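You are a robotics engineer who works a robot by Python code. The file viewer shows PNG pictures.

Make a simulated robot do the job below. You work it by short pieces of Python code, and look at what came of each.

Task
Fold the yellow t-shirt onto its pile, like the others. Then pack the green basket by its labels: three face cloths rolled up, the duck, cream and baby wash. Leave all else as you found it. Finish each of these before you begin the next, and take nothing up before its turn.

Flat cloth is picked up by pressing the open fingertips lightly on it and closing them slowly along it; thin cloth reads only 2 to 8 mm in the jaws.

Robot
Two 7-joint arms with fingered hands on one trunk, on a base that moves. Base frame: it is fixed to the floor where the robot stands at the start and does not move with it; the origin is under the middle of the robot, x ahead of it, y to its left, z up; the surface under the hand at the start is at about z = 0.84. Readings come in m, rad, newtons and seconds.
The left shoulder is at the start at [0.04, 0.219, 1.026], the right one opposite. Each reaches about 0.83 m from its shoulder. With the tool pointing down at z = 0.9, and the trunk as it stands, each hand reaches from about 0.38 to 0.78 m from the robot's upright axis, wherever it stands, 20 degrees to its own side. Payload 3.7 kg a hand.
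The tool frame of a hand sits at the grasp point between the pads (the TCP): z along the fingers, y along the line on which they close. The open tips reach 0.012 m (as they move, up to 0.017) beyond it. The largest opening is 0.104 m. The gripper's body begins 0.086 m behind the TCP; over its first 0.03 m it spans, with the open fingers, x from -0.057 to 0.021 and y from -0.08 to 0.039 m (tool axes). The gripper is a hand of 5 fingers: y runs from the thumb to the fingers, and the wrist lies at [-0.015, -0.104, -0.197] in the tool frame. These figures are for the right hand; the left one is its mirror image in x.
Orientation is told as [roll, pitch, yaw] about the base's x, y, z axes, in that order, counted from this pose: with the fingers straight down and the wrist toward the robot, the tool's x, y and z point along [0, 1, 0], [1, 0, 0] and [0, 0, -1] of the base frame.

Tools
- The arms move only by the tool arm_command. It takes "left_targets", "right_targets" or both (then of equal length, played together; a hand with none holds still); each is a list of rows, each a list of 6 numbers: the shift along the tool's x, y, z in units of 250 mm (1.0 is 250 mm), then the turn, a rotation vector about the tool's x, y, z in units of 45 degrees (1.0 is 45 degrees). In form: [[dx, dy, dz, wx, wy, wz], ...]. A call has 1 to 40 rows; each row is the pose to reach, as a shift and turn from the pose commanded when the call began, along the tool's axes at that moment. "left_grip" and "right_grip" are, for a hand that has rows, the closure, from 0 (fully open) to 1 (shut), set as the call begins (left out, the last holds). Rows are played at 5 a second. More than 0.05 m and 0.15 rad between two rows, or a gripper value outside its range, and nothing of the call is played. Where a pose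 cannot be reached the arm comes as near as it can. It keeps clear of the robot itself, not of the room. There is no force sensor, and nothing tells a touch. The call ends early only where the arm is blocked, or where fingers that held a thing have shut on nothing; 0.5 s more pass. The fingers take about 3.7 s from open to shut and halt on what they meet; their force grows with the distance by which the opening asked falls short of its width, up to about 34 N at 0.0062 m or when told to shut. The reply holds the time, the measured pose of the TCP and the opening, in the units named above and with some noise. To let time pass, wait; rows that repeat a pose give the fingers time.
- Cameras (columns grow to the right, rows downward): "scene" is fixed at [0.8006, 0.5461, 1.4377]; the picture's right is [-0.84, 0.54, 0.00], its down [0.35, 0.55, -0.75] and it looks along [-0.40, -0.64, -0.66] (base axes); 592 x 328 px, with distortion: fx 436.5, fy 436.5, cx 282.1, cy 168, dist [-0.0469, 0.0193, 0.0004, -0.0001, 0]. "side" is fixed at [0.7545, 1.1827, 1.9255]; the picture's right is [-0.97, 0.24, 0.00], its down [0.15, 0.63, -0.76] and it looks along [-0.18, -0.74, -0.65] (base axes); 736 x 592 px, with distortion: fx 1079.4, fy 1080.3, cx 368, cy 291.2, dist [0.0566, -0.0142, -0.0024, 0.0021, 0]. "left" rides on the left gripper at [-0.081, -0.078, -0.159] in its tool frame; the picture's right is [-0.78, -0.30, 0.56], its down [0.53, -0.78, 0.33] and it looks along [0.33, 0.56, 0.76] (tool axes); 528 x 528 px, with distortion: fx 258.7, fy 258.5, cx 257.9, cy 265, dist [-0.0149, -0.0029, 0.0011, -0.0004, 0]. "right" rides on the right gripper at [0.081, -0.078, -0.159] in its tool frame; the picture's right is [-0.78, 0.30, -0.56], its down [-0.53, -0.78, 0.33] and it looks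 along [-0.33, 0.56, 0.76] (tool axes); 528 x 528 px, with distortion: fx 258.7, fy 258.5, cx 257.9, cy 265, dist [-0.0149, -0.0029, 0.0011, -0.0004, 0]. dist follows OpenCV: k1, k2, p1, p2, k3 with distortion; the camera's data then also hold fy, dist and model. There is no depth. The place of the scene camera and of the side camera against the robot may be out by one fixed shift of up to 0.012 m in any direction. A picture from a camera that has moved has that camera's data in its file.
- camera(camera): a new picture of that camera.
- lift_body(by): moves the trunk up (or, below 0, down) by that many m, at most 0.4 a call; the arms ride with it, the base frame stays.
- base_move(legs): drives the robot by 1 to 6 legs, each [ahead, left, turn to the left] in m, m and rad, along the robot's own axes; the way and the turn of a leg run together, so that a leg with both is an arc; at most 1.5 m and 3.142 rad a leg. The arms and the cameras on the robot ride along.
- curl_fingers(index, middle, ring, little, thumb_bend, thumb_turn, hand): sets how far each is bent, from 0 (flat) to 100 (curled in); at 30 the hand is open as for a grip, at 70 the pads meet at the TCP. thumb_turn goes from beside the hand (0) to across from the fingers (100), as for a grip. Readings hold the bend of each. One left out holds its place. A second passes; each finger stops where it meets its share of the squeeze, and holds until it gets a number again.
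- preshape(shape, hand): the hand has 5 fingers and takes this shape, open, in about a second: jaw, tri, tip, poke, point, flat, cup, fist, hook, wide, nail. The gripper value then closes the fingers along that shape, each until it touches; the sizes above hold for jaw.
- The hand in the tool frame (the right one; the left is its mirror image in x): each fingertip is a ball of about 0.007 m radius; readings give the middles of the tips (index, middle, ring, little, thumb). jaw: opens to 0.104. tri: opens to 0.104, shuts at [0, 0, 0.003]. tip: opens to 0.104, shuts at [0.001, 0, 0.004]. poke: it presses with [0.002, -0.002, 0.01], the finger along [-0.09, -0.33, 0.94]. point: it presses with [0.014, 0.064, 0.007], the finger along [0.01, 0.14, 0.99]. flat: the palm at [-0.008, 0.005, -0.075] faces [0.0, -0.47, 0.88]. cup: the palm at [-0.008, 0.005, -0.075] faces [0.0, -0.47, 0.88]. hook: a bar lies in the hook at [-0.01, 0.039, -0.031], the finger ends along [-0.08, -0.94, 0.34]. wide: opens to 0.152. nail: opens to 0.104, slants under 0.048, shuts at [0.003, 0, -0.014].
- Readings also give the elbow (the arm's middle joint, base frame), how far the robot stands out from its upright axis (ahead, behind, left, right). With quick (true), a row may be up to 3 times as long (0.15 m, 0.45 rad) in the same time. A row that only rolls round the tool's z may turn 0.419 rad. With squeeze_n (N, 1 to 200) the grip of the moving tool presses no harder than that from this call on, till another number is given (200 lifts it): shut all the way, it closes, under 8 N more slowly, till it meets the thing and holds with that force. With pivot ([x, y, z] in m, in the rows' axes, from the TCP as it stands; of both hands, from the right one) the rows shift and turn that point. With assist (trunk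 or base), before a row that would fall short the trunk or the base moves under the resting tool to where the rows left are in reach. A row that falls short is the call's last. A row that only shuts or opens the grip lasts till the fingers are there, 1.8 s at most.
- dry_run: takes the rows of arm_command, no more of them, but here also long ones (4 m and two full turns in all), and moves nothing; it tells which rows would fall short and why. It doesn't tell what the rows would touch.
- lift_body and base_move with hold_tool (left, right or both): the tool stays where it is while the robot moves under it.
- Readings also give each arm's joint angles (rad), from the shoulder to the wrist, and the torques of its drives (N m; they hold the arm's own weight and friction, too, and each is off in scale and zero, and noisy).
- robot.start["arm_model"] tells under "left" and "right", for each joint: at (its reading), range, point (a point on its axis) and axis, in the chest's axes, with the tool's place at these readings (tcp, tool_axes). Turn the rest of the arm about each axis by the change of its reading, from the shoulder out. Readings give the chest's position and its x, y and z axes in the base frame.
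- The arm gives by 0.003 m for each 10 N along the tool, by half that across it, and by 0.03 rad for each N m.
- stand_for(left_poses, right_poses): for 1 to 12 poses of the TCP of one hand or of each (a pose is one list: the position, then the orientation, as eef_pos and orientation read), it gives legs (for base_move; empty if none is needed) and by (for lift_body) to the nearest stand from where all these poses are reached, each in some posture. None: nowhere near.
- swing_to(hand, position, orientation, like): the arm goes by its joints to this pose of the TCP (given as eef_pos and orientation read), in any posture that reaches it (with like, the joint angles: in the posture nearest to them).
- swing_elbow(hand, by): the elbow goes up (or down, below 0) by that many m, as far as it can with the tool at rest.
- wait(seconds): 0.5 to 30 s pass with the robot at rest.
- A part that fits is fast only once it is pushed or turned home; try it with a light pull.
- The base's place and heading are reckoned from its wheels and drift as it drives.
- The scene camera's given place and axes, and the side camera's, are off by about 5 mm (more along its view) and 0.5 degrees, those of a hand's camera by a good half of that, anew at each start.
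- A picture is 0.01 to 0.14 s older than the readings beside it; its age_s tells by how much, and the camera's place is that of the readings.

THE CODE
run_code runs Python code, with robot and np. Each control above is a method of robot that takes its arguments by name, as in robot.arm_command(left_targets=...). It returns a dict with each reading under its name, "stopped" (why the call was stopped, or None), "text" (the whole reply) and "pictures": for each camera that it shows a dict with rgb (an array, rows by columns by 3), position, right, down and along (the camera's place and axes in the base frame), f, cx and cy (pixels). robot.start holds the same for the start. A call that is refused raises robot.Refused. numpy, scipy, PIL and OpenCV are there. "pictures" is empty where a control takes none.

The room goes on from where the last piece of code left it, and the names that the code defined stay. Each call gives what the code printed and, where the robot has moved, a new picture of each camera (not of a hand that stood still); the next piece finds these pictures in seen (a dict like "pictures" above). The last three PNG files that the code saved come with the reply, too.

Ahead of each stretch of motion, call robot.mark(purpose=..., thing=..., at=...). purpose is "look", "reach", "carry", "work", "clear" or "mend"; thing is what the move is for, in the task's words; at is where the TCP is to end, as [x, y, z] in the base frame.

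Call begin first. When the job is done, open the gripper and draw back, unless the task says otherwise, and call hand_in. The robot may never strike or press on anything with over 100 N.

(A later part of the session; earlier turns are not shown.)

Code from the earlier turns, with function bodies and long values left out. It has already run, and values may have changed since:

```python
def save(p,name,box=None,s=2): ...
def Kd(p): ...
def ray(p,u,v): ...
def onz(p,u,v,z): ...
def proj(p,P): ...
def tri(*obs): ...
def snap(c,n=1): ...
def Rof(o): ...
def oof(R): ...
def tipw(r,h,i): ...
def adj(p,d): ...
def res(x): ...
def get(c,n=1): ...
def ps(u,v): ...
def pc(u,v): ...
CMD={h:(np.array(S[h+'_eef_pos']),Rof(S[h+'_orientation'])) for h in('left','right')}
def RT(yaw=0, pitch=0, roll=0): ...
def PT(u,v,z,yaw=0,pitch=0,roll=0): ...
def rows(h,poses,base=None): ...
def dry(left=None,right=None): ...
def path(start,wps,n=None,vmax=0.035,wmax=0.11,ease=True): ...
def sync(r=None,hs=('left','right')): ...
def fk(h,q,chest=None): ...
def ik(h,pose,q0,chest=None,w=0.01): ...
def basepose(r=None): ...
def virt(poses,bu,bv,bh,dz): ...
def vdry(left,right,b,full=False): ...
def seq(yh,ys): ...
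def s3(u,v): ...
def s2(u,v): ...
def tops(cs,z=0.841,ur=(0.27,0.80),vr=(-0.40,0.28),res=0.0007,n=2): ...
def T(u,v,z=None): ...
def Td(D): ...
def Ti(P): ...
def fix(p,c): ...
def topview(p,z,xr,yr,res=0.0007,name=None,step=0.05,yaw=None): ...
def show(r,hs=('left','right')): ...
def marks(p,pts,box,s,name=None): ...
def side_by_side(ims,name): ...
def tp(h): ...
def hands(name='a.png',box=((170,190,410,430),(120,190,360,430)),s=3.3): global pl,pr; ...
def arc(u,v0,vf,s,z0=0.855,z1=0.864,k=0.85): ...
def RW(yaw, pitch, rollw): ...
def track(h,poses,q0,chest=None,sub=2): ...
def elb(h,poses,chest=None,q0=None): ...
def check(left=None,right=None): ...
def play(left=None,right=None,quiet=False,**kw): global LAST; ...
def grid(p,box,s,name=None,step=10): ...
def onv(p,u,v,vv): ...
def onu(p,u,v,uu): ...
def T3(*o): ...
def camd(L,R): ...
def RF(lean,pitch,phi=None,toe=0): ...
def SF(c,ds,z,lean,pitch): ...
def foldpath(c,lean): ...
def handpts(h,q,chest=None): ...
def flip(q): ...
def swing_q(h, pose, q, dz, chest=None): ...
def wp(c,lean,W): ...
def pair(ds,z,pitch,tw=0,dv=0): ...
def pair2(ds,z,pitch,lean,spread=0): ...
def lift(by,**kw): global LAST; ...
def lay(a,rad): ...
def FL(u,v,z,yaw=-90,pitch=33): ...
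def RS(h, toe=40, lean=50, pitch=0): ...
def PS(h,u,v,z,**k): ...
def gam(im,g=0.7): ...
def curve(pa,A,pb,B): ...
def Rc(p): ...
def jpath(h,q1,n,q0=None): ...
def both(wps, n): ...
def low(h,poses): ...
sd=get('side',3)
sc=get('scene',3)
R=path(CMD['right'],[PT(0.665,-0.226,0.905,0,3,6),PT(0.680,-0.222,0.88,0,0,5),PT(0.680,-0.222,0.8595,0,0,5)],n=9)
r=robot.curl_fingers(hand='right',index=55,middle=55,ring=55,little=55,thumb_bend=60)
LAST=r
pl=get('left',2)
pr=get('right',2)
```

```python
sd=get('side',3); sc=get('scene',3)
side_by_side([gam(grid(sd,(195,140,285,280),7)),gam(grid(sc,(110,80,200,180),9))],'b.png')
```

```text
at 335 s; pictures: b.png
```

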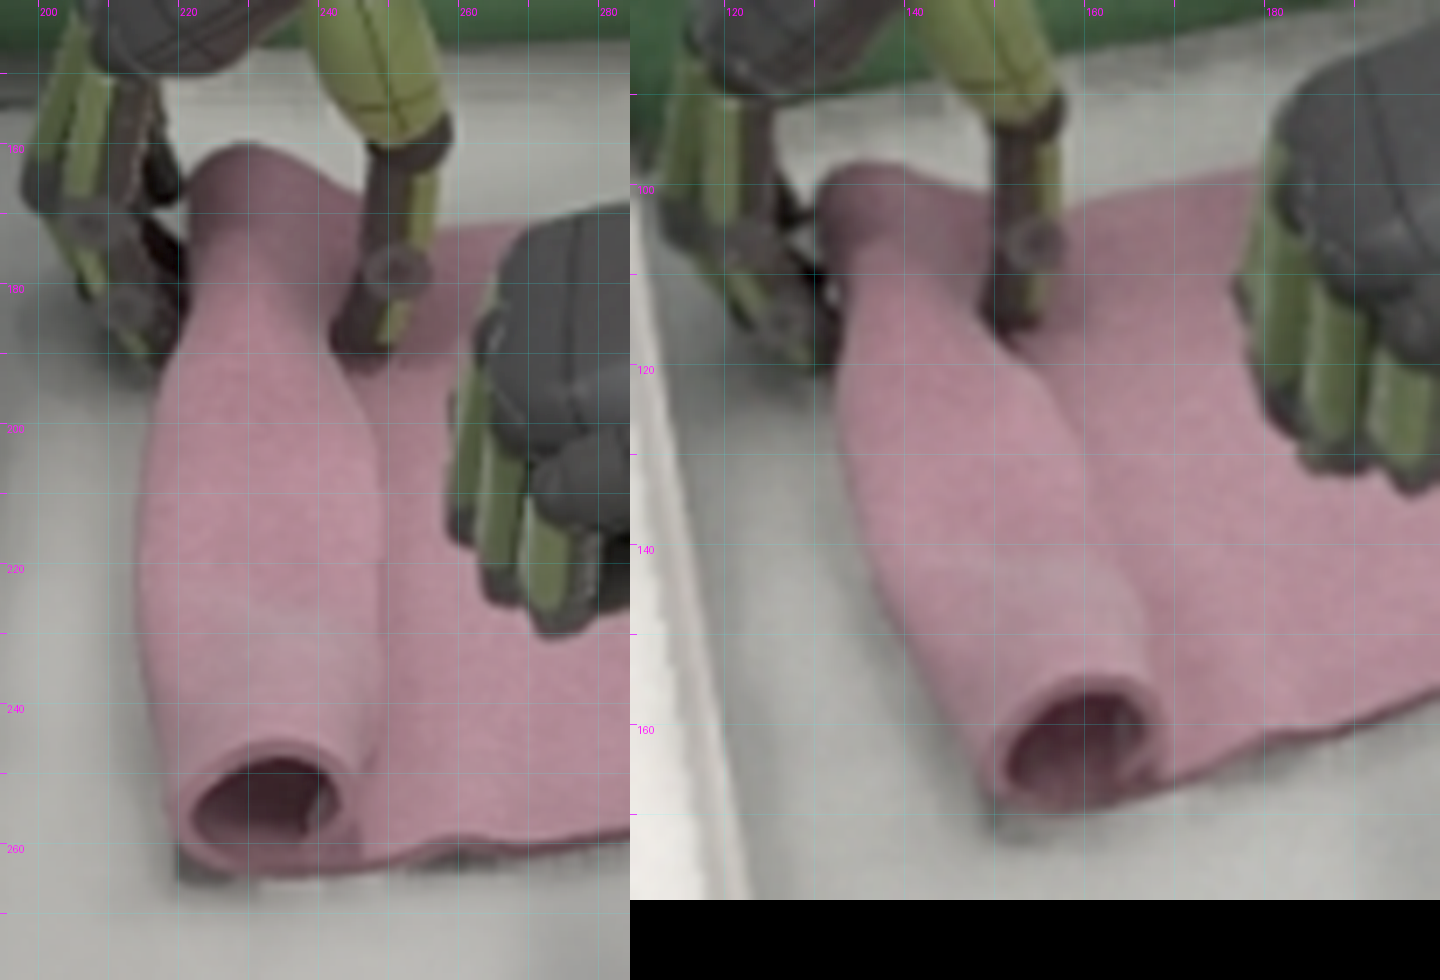

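```python
robot.mark(purpose='work',thing='pink face cloth',at=list(T(0.668,-0.222,0.876)))
th=np.array(LAST['right_fingertips'][4]); P0=CMD['right'][0]+CMD['right'][1]@th
def about(P,pt,Q): return (P-Q@pt,Q)
R=[about(P0+np.array([0,0,0.0015*min(1,i/2)]),th,RT(0,40*i/7,5)) for i in range(1,8)]
if check(None,R):
    r=robot.curl_fingers(hand='right',index=63,middle=63,ring=63,little=63); LAST=r
    r=play(None,R)
    print([np.round(Ti(tipw(r,'right',i)),4).tolist() for i in range(5)])
    pl=get('left',2); pr=get('right',2)
    side_by_side([gam(grid(pl,(350,145,528,295),5.3)),gam(grid(pr,(90,220,330,420),4))],'a.png')
    sd=get('side',3); sc=get('scene',3)
    side_by_side([gam(grid(sd,(195,140,285,280),7)),gam(grid(sc,(110,80,200,180),9))],'b.png')
```

```text
right elbow lowest [ 0.2099 -0.3891  1.0111] last [ 0.2099 -0.3891  1.0111] v range -0.3927 -0.3398 wrist last [ 0.464  -0.2541  0.9541] maxerr 0.0000 q [ 0.98  0.43 -1.29  1.23 -0.34 -0.47  1.56]
every row is in reach
right T [ 0.6694 -0.2219  0.8735] err [-0.0002  0.0001  0.0017] ang [-0.1 -0.1 -0.1] w 0.0226 elbow [ 0.2081 -0.3898  1.014 ] 
   q [0.981, 0.433, -1.295, 1.246, -0.339, -0.483, 1.562] tau [14.92, 1.57, 5.44, 2.98, -0.61, 0.08, 0.14] 
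   idx [0.0058, 0.0159, 0.0039] [ 0.6837 -0.2158  0.8811] th [0.0034, -0.0215, 0.0041] [ 0.6554 -0.2181  0.8567] [63.0, 63.0, 63.0, 63.0, 61.0, 100.0]
[[0.6837, -0.2158, 0.8811], [0.6845, -0.2322, 0.8804], [0.6844, -0.248, 0.8818], [0.6787, -0.2649, 0.8923], [0.6554, -0.2181, 0.8567]]
at 338 s; pictures: scene, right, side, a.png, b.png
```

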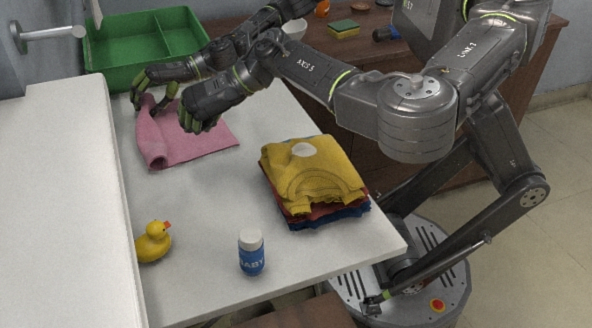

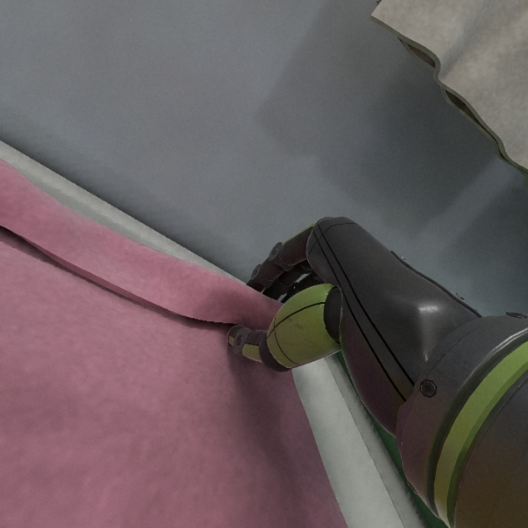

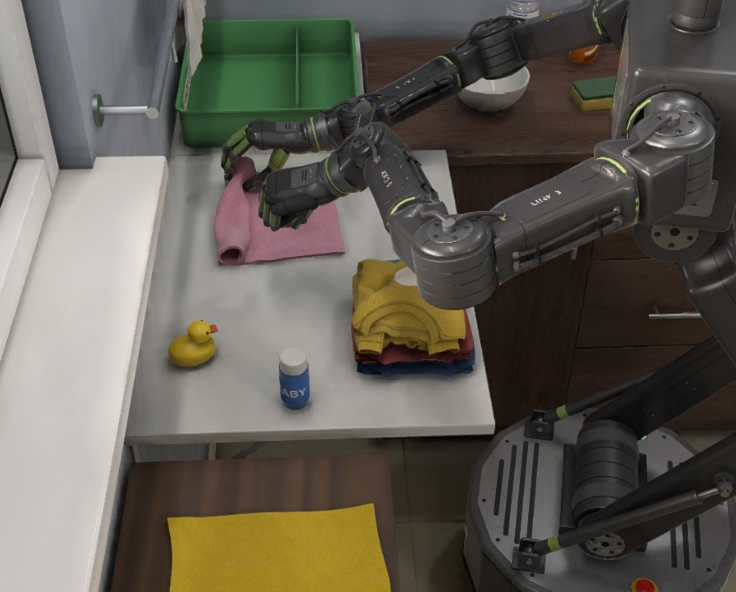

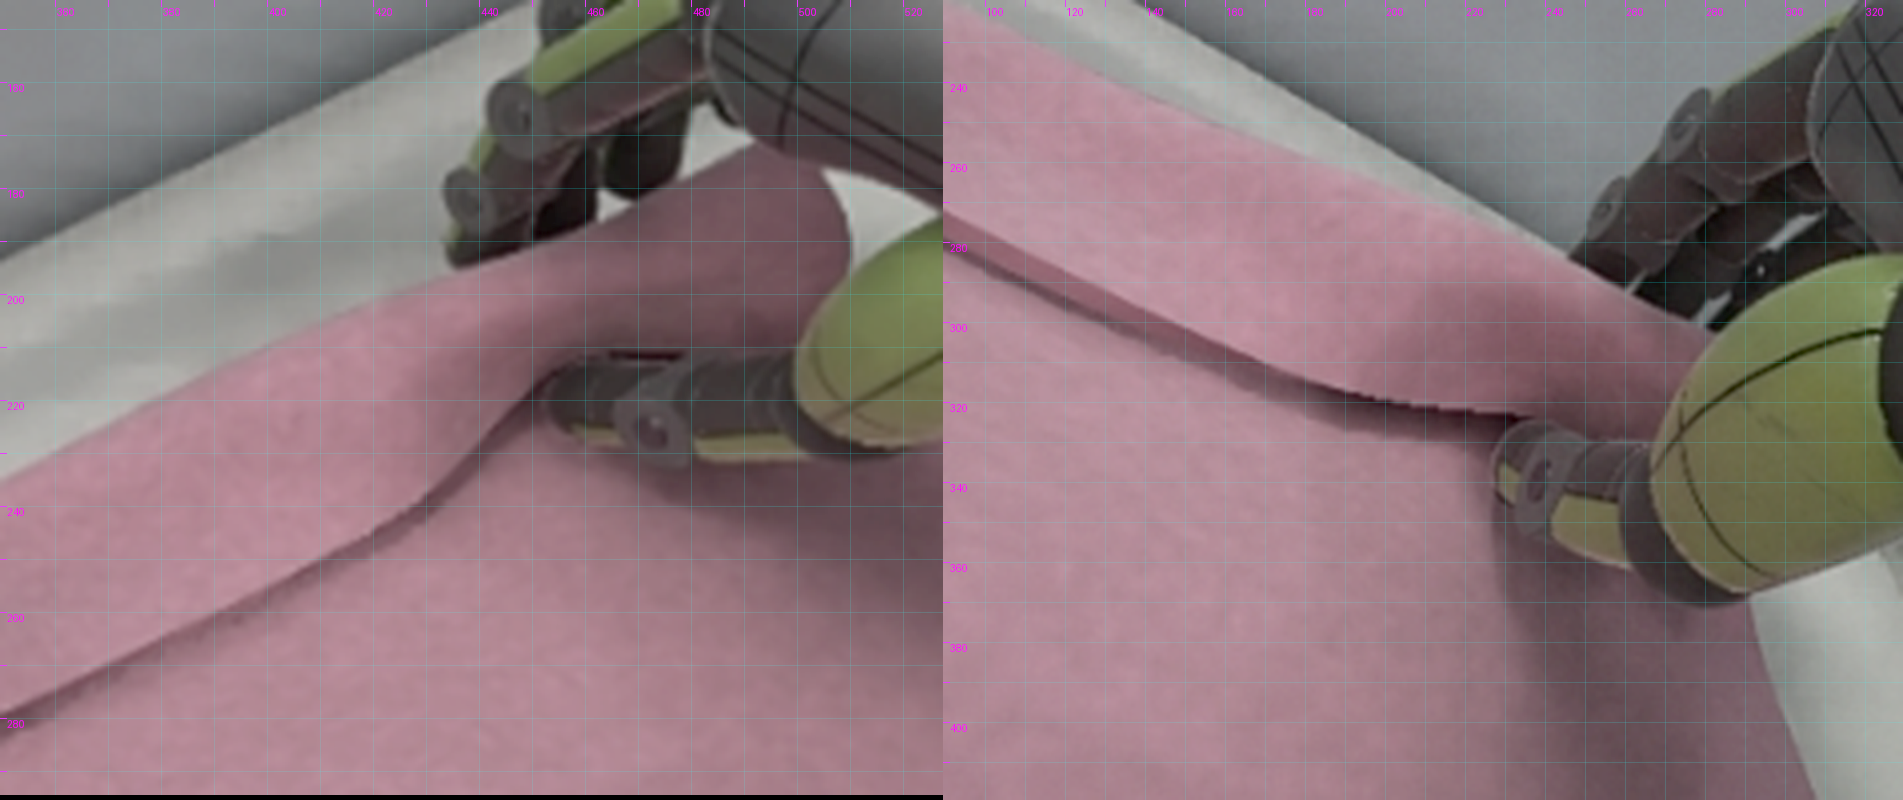

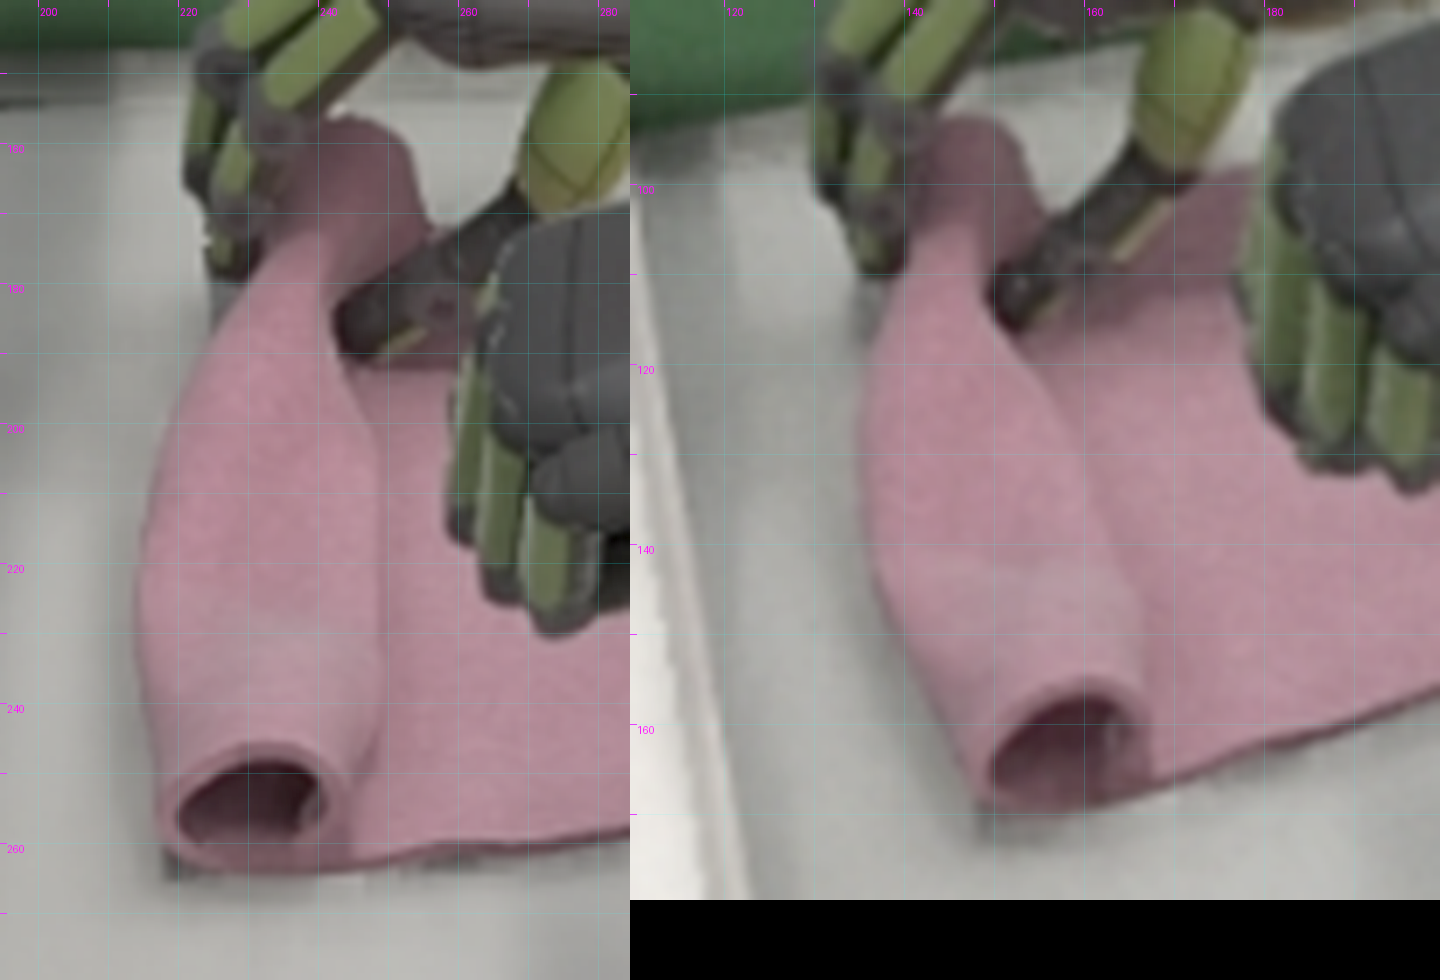

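```python
o=tops(['left'],z=0.849,ur=(0.58,0.76),vr=(-0.30,0.02),res=0.0003)
for px,py in ((249,205),(249,220),(249,235),(246,250)): print('near',Ti(onz(sd,px,py,0.849)))
for px,py in ((218,200),(214,220),(215,240),(218,256)): print('far',Ti(onz(sd,px,py,0.854)))
print(LAST['left_fingertips'],LAST['left_bend'])
```

```text
near [ 0.6508 -0.1708  0.849 ]
near [ 0.6489 -0.1287  0.849 ]
near [ 0.6472 -0.0881  0.849 ]
near [ 0.6502 -0.049   0.849 ]
far [ 0.7029 -0.18    0.854 ]
far [ 0.7058 -0.1241  0.854 ]
far [ 0.7006 -0.0704  0.854 ]
far [ 0.6931 -0.029   0.854 ]
[[-0.0003, 0.0166, 0.0041], [0.0098, -0.0045, -0.0476], [0.0254, -0.0069, -0.055], [0.038, -0.0083, -0.0618], [0.0004, -0.0182, 0.0036]] [61.0, 93.0, 95.0, 96.0, 62.0, 100.0]
at 338 s; pictures: top_left.png
```

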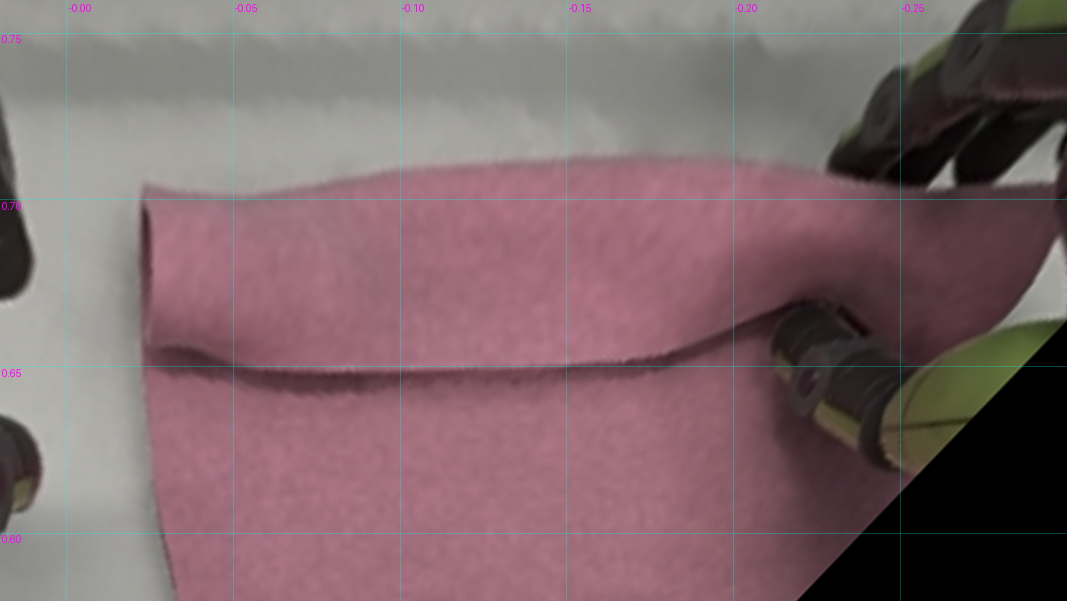

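```python
robot.mark(purpose='work',thing='pink face cloth',at=list(T(0.680,-0.116,0.8595)))
L=path(CMD['left'],[PT(0.66,-0.085,0.925,-10,2,-12),PT(0.680,-0.114,0.893,-12,0,-12),PT(0.680,-0.116,0.8587,-12,0,-12)],n=10)
print(camd(L,[CMD['right']]*10))
if check(L):
    r=robot.curl_fingers(hand='left',index=46,middle=46,ring=46,little=50,thumb_bend=42,thumb_turn=98); LAST=r
    r=play(L)
    print([np.round(Ti(tipw(r,'left',i)),4).tolist() for i in range(5)])
    hands('a.png',box=((150,200,400,450),(0,180,300,400)),s=3.4)
```

```text
[0.19 0.18 0.17 0.17 0.17 0.16 0.16 0.15 0.14 0.12]
left elbow lowest [0.3988 0.1748 1.1095] last [0.3988 0.1748 1.1095] v range 0.1748 0.3332 wrist last [ 0.5894 -0.0398  1.0484] maxerr 0.0000 q [ 1.37  0.19 -1.63  0.87  1.1  -0.78  0.97]
every row is in reach
left T [ 0.68   -0.1156  0.86  ] err [-0.      0.0004  0.0013] ang [ 0.1 -0.   0. ] w 0.0684 elbow [0.3973 0.1791 1.111 ] 
   q [1.37, 0.199, -1.621, 0.89, 1.079, -0.792, 0.983] tau [12.52, 0.16, 6.08, 0.87, -0.38, 0.52, -0.28] 
   idx [-0.0056, 0.0382, 0.0041] [ 0.716  -0.1297  0.8571] th [-0.0037, -0.0445, 0.0032] [ 0.6356 -0.1105  0.8576] [46.0, 46.0, 46.0, 50.0, 42.0, 97.0]
[[0.716, -0.1297, 0.8571], [0.7194, -0.1135, 0.8542], [0.7236, -0.0975, 0.8544], [0.7235, -0.0793, 0.8629], [0.6356, -0.1105, 0.8576]]
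at 344 s; pictures: scene, left, side, a.png
```

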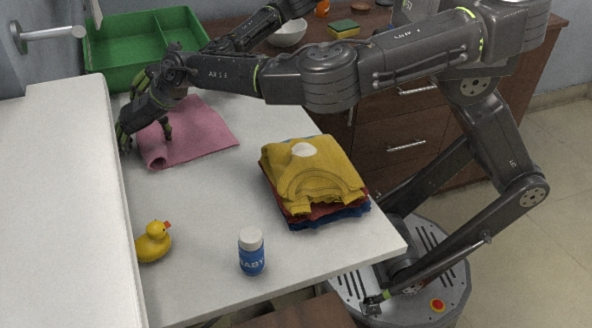

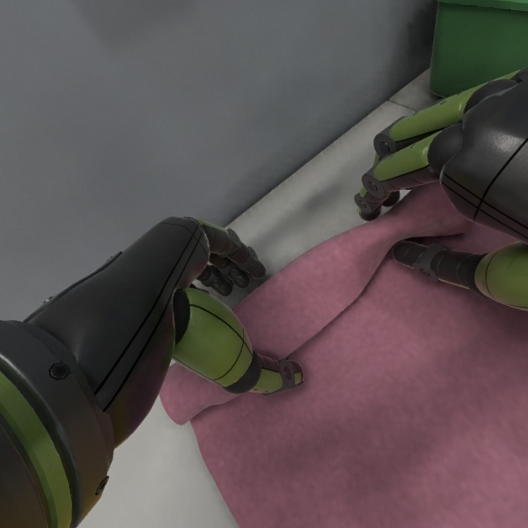

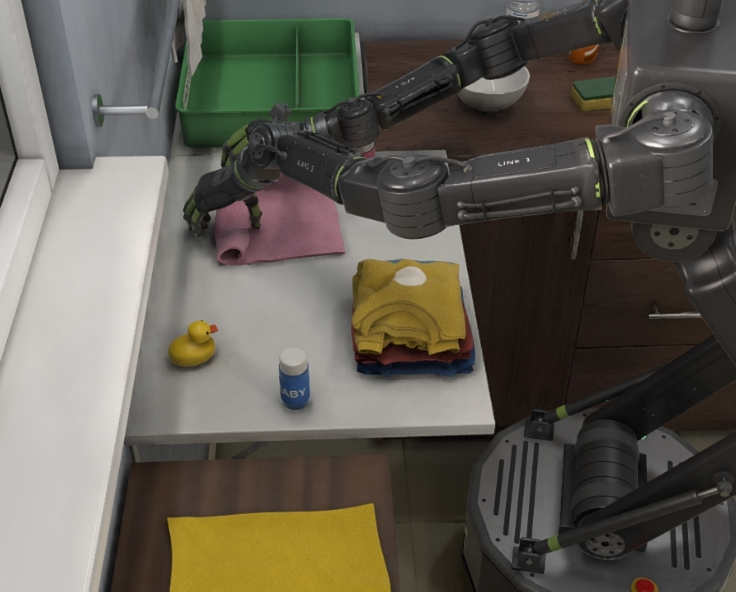

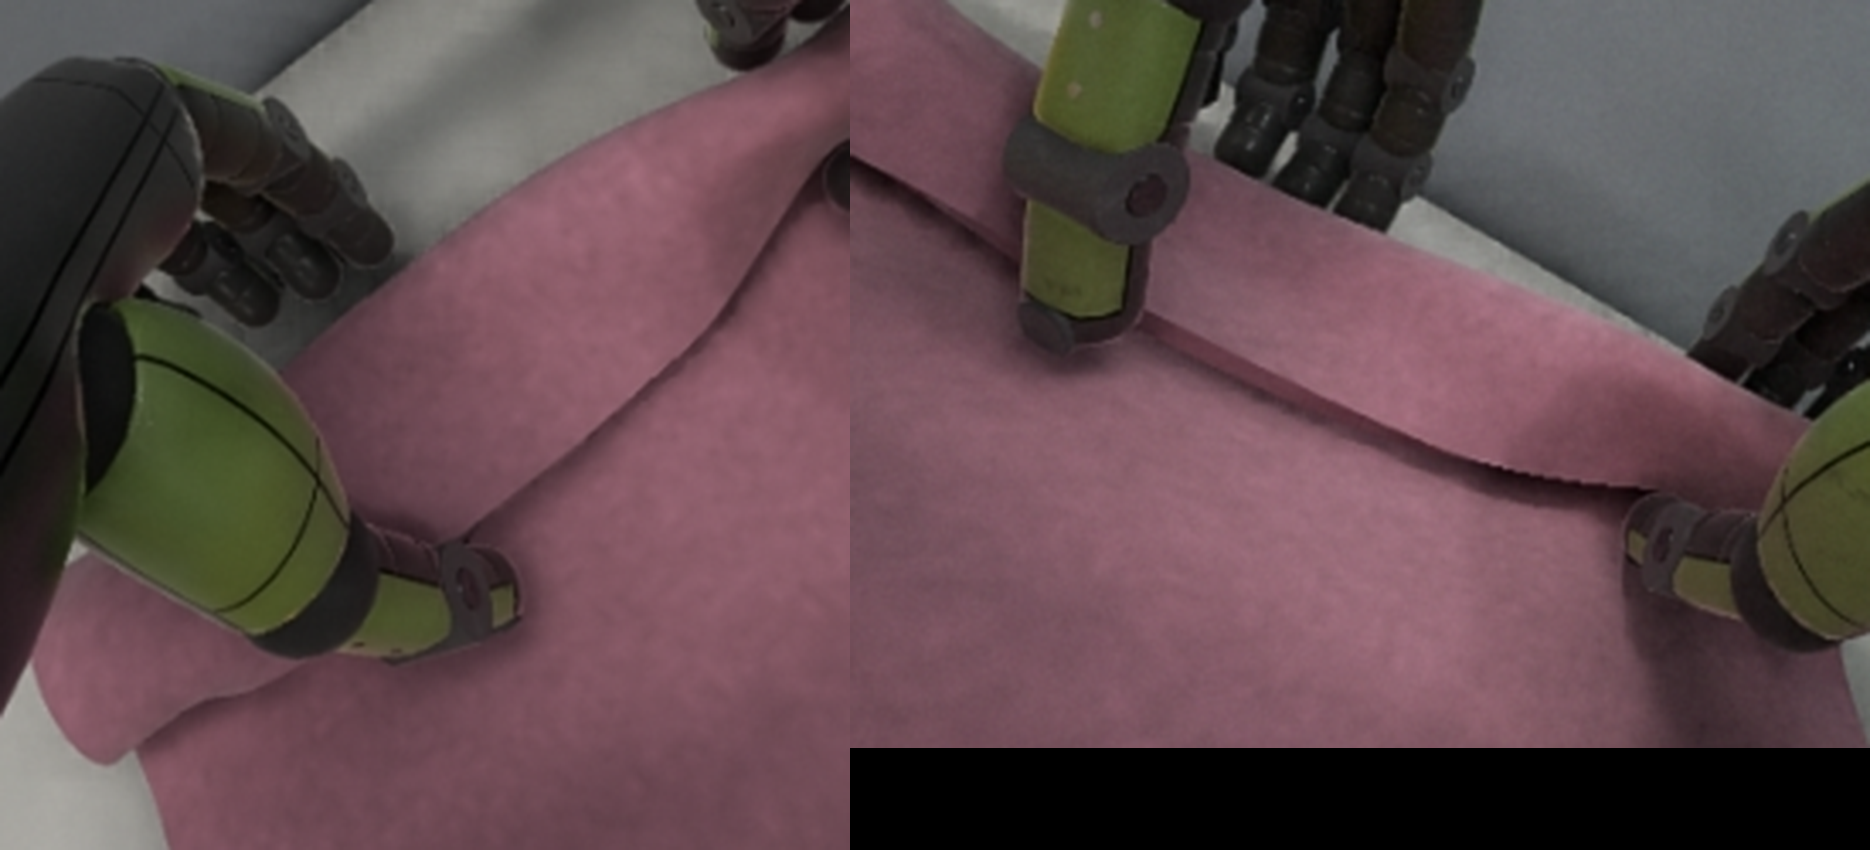

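```python
robot.mark(purpose='work',thing='pink face cloth',at=list(T(0.672,-0.112,0.872)))
r=play([PT(0.680,-0.116,0.8572,-12,0,-12)],quiet=True)
r=robot.curl_fingers(hand='left',index=62,middle=63,ring=66,little=66,thumb_bend=61); LAST=r
print([np.round(Ti(tipw(r,'left',i)),4).tolist() for i in range(5)])
hands('a.png',box=((150,200,400,450),(0,180,300,400)),s=3.4)
th=np.array(LAST['left_fingertips'][4]); P0=CMD['left'][0]+CMD['left'][1]@th
L=[about(P0+np.array([0,0,0.0015*min(1,i/2)]),th,RT(-12-10*i/7,38*i/7,-12-5*i/7)) for i in range(1,8)]
print(camd(L,[CMD['right']]*7)); check(L)
print([np.round(Ti(L[-1][0]+L[-1][1]@np.array(t)),4).tolist() for t in LAST['left_fingertips']])
```

```text
[[0.6969, -0.1258, 0.8547], [0.6983, -0.1082, 0.8522], [0.6999, -0.0911, 0.8523], [0.7037, -0.0757, 0.8613], [0.659, -0.1144, 0.8561]]
[0.11 0.1  0.08 0.07 0.07 0.07 0.07]
left elbow lowest [0.3563 0.2588 1.0114] last [0.3563 0.2588 1.0114] v range 0.1939 0.2588 wrist last [0.5199 0.0226 0.9517] maxerr 0.0000 q [ 0.97  0.43 -1.31  1.26 -0.32 -0.4   1.7 ]
every row is in reach
[[0.687, -0.13, 0.88], [0.6941, -0.1143, 0.8755], [0.6998, -0.0983, 0.8731], [0.7021, -0.0813, 0.8794], [0.6588, -0.115, 0.8566]]
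at 345 s; pictures: scene, left, side, a.png
```

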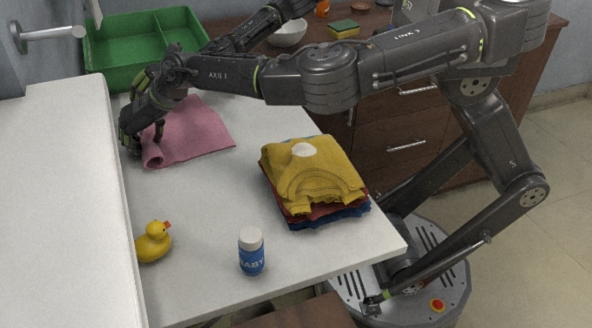

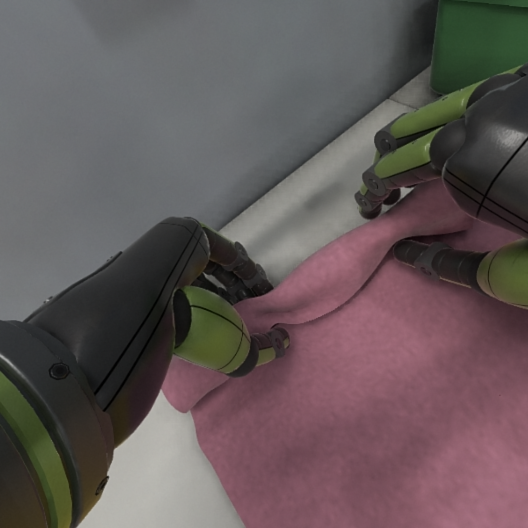

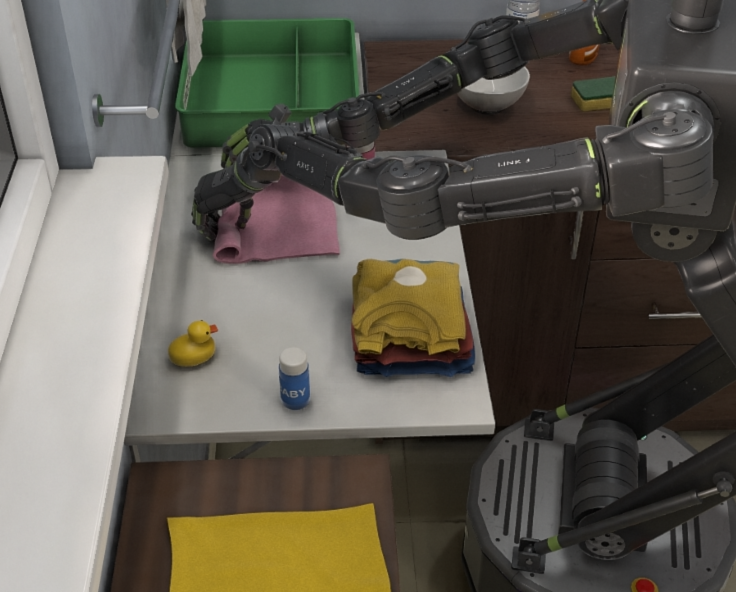

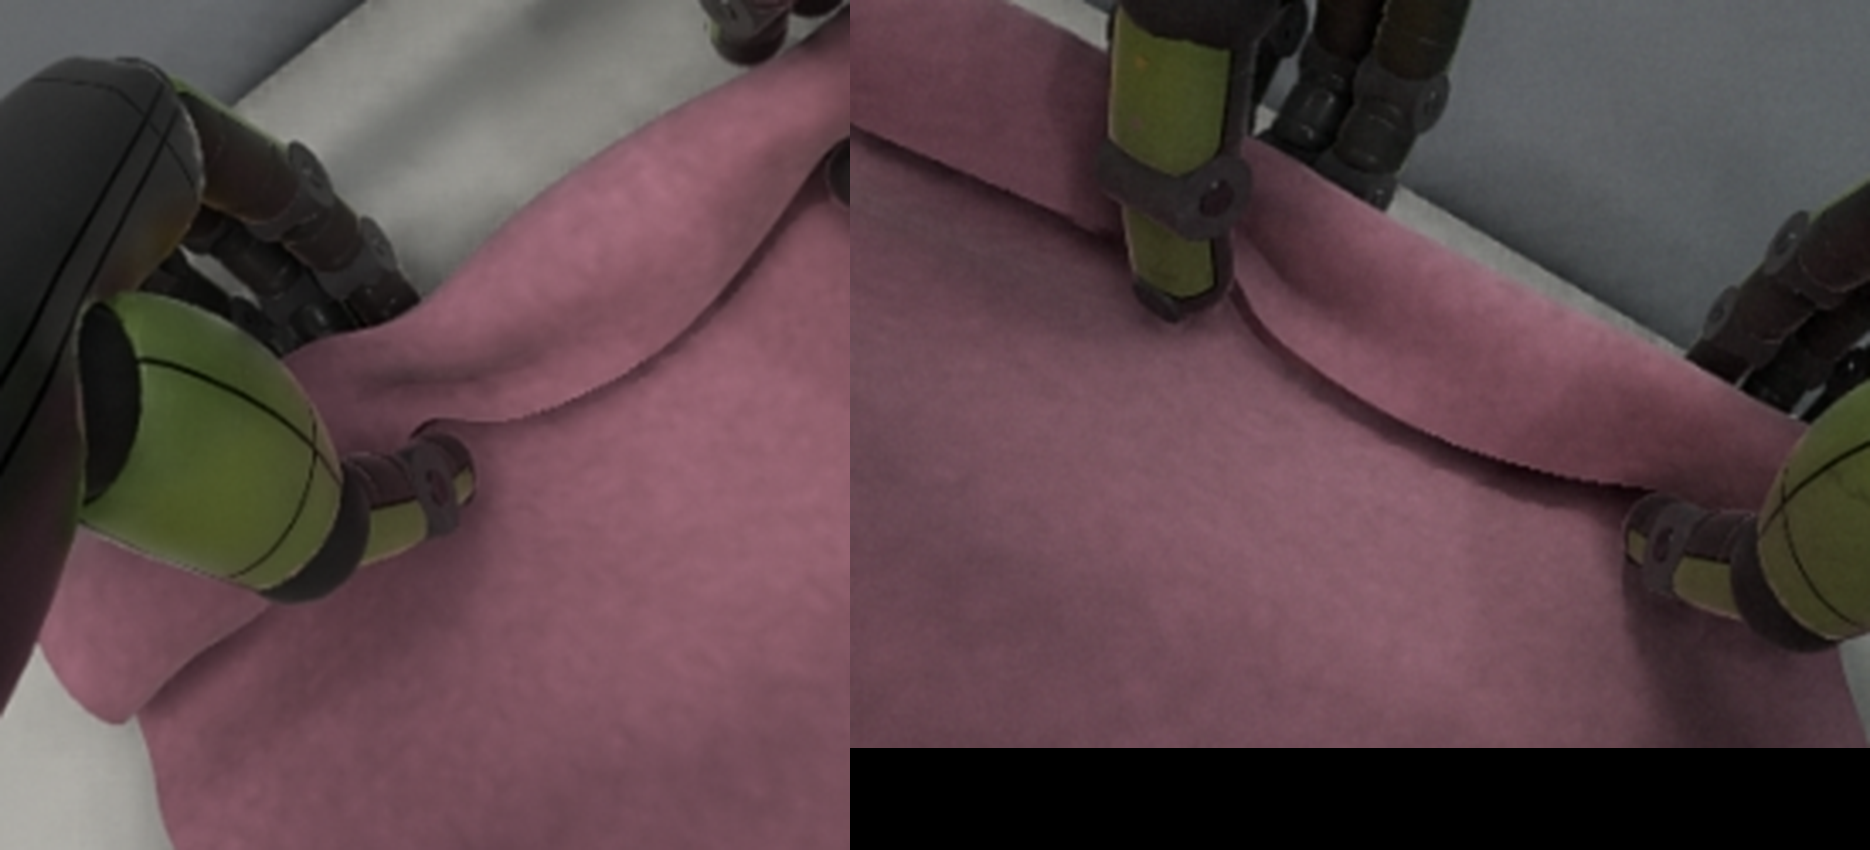

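```python
robot.mark(purpose='work',thing='pink face cloth',at=list(T(0.62,-0.112,0.875)))
thl=np.array(LAST['left_fingertips'][4]); Pl=Ti(CMD['left'][0]+CMD['left'][1]@thl)
thr=np.array(LAST['right_fingertips'][4]); Pr=Ti(CMD['right'][0]+CMD['right'][1]@thr)
def ab(P,d,pt,*o): return about(T(*(P+np.array(d))),pt,RT(*o))
L=path(CMD['left'],[ab(Pl,(-0.006,0,0.002),thl,-22,32,-14),ab(Pl,(-0.03,0,0.005),thl,-22,33,-14),ab(Pl,(-0.056,0,0.004),thl,-22,33,-14)],n=14)
Rr=[ab(Pr,(-0.002*i/7,0,0.001*i/7),thr,12*i/7,40-3*i/7,5+3*i/7) for i in range(1,8)]
dl=np.array([Ti(p+q@thl)[0]-Pl[0] for p,q in L]); print(dl.round(3))
R=[]
for i,d in enumerate(dl):
    s=min(1,(i+1)/7); f_=min(1,max(0,-d/0.03))
    R.append(ab(Pr,(d*0.052/0.056,0,0.002*f_),thr,13*s,40-9*f_,5+3*s))
print(camd(L,R))
for h,P in (('left',L),('right',R)):
    print(h,[np.round(Ti(P[-1][0]+P[-1][1]@np.array(t)),4).tolist() for t in LAST[h+'_fingertips']])
check(L,R)
```

```text
[ 0.     0.     0.     0.    -0.    -0.001 -0.001 -0.002 -0.004 -0.005
 -0.01  -0.028 -0.042 -0.056]
[0.12 0.11 0.11 0.11 0.11 0.11 0.11 0.11 0.11 0.11 0.11 0.1  0.1  0.1 ]
left [[0.6328, -0.1307, 0.8795], [0.6392, -0.1145, 0.8757], [0.6443, -0.0982, 0.8742], [0.6465, -0.0816, 0.8815], [0.6028, -0.115, 0.8591]]
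right [[0.6339, -0.2089, 0.8768], [0.6387, -0.2246, 0.8752], [0.6429, -0.2398, 0.8759], [0.6434, -0.2577, 0.8863], [0.6035, -0.2183, 0.8571]]
left elbow lowest [0.3597 0.279  1.0259] last [0.3597 0.279  1.0259] v range 0.1836 0.279 wrist last [0.4667 0.0109 0.9727] maxerr 0.0000 q [ 1.02  0.5  -1.43  1.53 -0.14 -0.67  1.61]
right elbow lowest [ 0.2098 -0.3925  1.0138] last [ 0.21   -0.4405  1.0895] v range -0.4405 -0.3925 wrist last [ 0.4458 -0.3021  0.983 ] maxerr 0.0000 q [ 1.27  0.6  -1.72  1.37 -0.07 -0.24  1.67]
every row is in reach
at 345 s; pictures: scene, side
```

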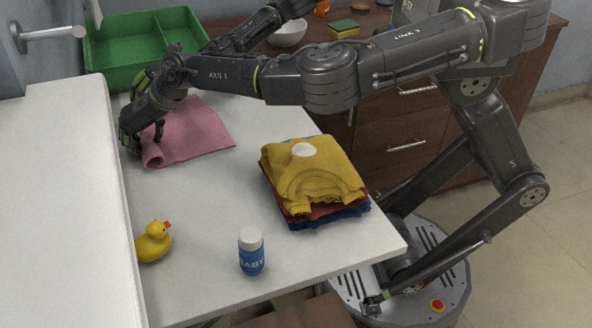

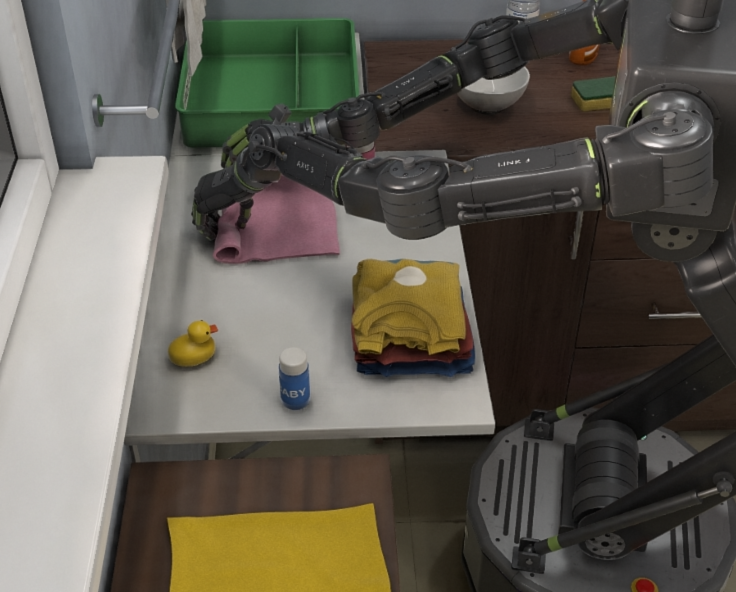

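```python
print(len(L), len(R))
for a,b in zip(L,R):
    print(np.round(Ti(a[0]),4) if isinstance(a,tuple) else a, np.round(Ti(b[0]),4) if isinstance(b,tuple) else b)
```

```text
14 14
[ 0.68   -0.116   0.8574] [ 0.6698 -0.2216  0.8718]
[ 0.6799 -0.116   0.8578] [ 0.67   -0.2212  0.8718]
[ 0.6796 -0.1161  0.8584] [ 0.6701 -0.2207  0.8718]
[ 0.6792 -0.1161  0.8593] [ 0.67   -0.2203  0.8717]
[ 0.6786 -0.1163  0.8604] [ 0.6699 -0.2199  0.8717]
[ 0.6777 -0.1164  0.8618] [ 0.6695 -0.2194  0.8717]
[ 0.6765 -0.1167  0.8635] [ 0.669  -0.2189  0.8717]
[ 0.6749 -0.117   0.8653] [ 0.6682 -0.2189  0.8716]
[ 0.673  -0.1173  0.8671] [ 0.6671 -0.2189  0.8716]
[ 0.6709 -0.1177  0.8689] [ 0.6659 -0.2189  0.8716]
[ 0.6658 -0.1181  0.8709] [ 0.662  -0.2188  0.8716]
[ 0.6475 -0.1179  0.8731] [ 0.6465 -0.2184  0.8713]
[ 0.6331 -0.1179  0.8731] [ 0.6333 -0.2184  0.8712]
[ 0.6193 -0.1179  0.8722] [ 0.6205 -0.2184  0.8712]
at 345 s; pictures: none, as the robot has not moved
```

```python
ps=get('scene',2); pd=get('side',2); pl=get('left',1); pr=get('right',1)
from PIL import Image
def crop(p,box,s):
    im=Image.fromarray(p['rgb'].astype(np.uint8)).crop(box); return im.resize((int(im.width*s),int(im.height*s)),Image.LANCZOS)
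for nm,p in (('scene',ps),('side',pd)):
    print(nm, proj(p,T(0.6,-0.14,0.845)))
Image.fromarray(np.hstack([pl['rgb'],pr['rgb']]).astype(np.uint8)).resize((1584,792),Image.LANCZOS).save('h.png')
crop(ps,(0,0,592,328),2.5).save('s.png')
crop(pd,(0,0,736,592),1.8).save('d.png')
show(LAST)
```

```text
scene [[182.39161963 129.32051181]]
side [[279.00206992 217.24998964]]
left T [ 0.6802 -0.1154  0.8582] err [0.0002 0.0006 0.001 ] ang [0.1 0.1 0. ] w 0.0241 elbow [0.3976 0.1789 1.1102] 
   q [1.367, 0.197, -1.621, 0.885, 1.079, -0.789, 0.981] tau [12.03, -0.05, 5.92, 0.73, -0.31, 0.5, -0.28] 
   idx [-0.0058, 0.0185, 0.0048] [ 0.6969 -0.1258  0.8547] th [-0.0029, -0.0209, 0.0028] [ 0.659  -0.1144  0.8561] [61.0, 63.0, 65.0, 66.0, 60.0, 99.0]
right T [ 0.6695 -0.2231  0.8734] err [-0.     -0.0011  0.0016] ang [-0.1 -0.1 -0.1] w 0.0226 elbow [ 0.2072 -0.391   1.0139] 
   q [0.979, 0.435, -1.295, 1.25, -0.339, -0.483, 1.562] tau [15.27, 0.84, 5.11, 2.79, -0.53, 0.17, 0.09] 
   idx [0.0058, 0.0159, 0.0039] [ 0.6839 -0.217   0.881 ] th [0.0034, -0.0215, 0.0041] [ 0.6555 -0.2193  0.8566] [63.0, 63.0, 63.0, 63.0, 61.0, 100.0]
at 345 s; pictures: h.png, s.png, d.png
```

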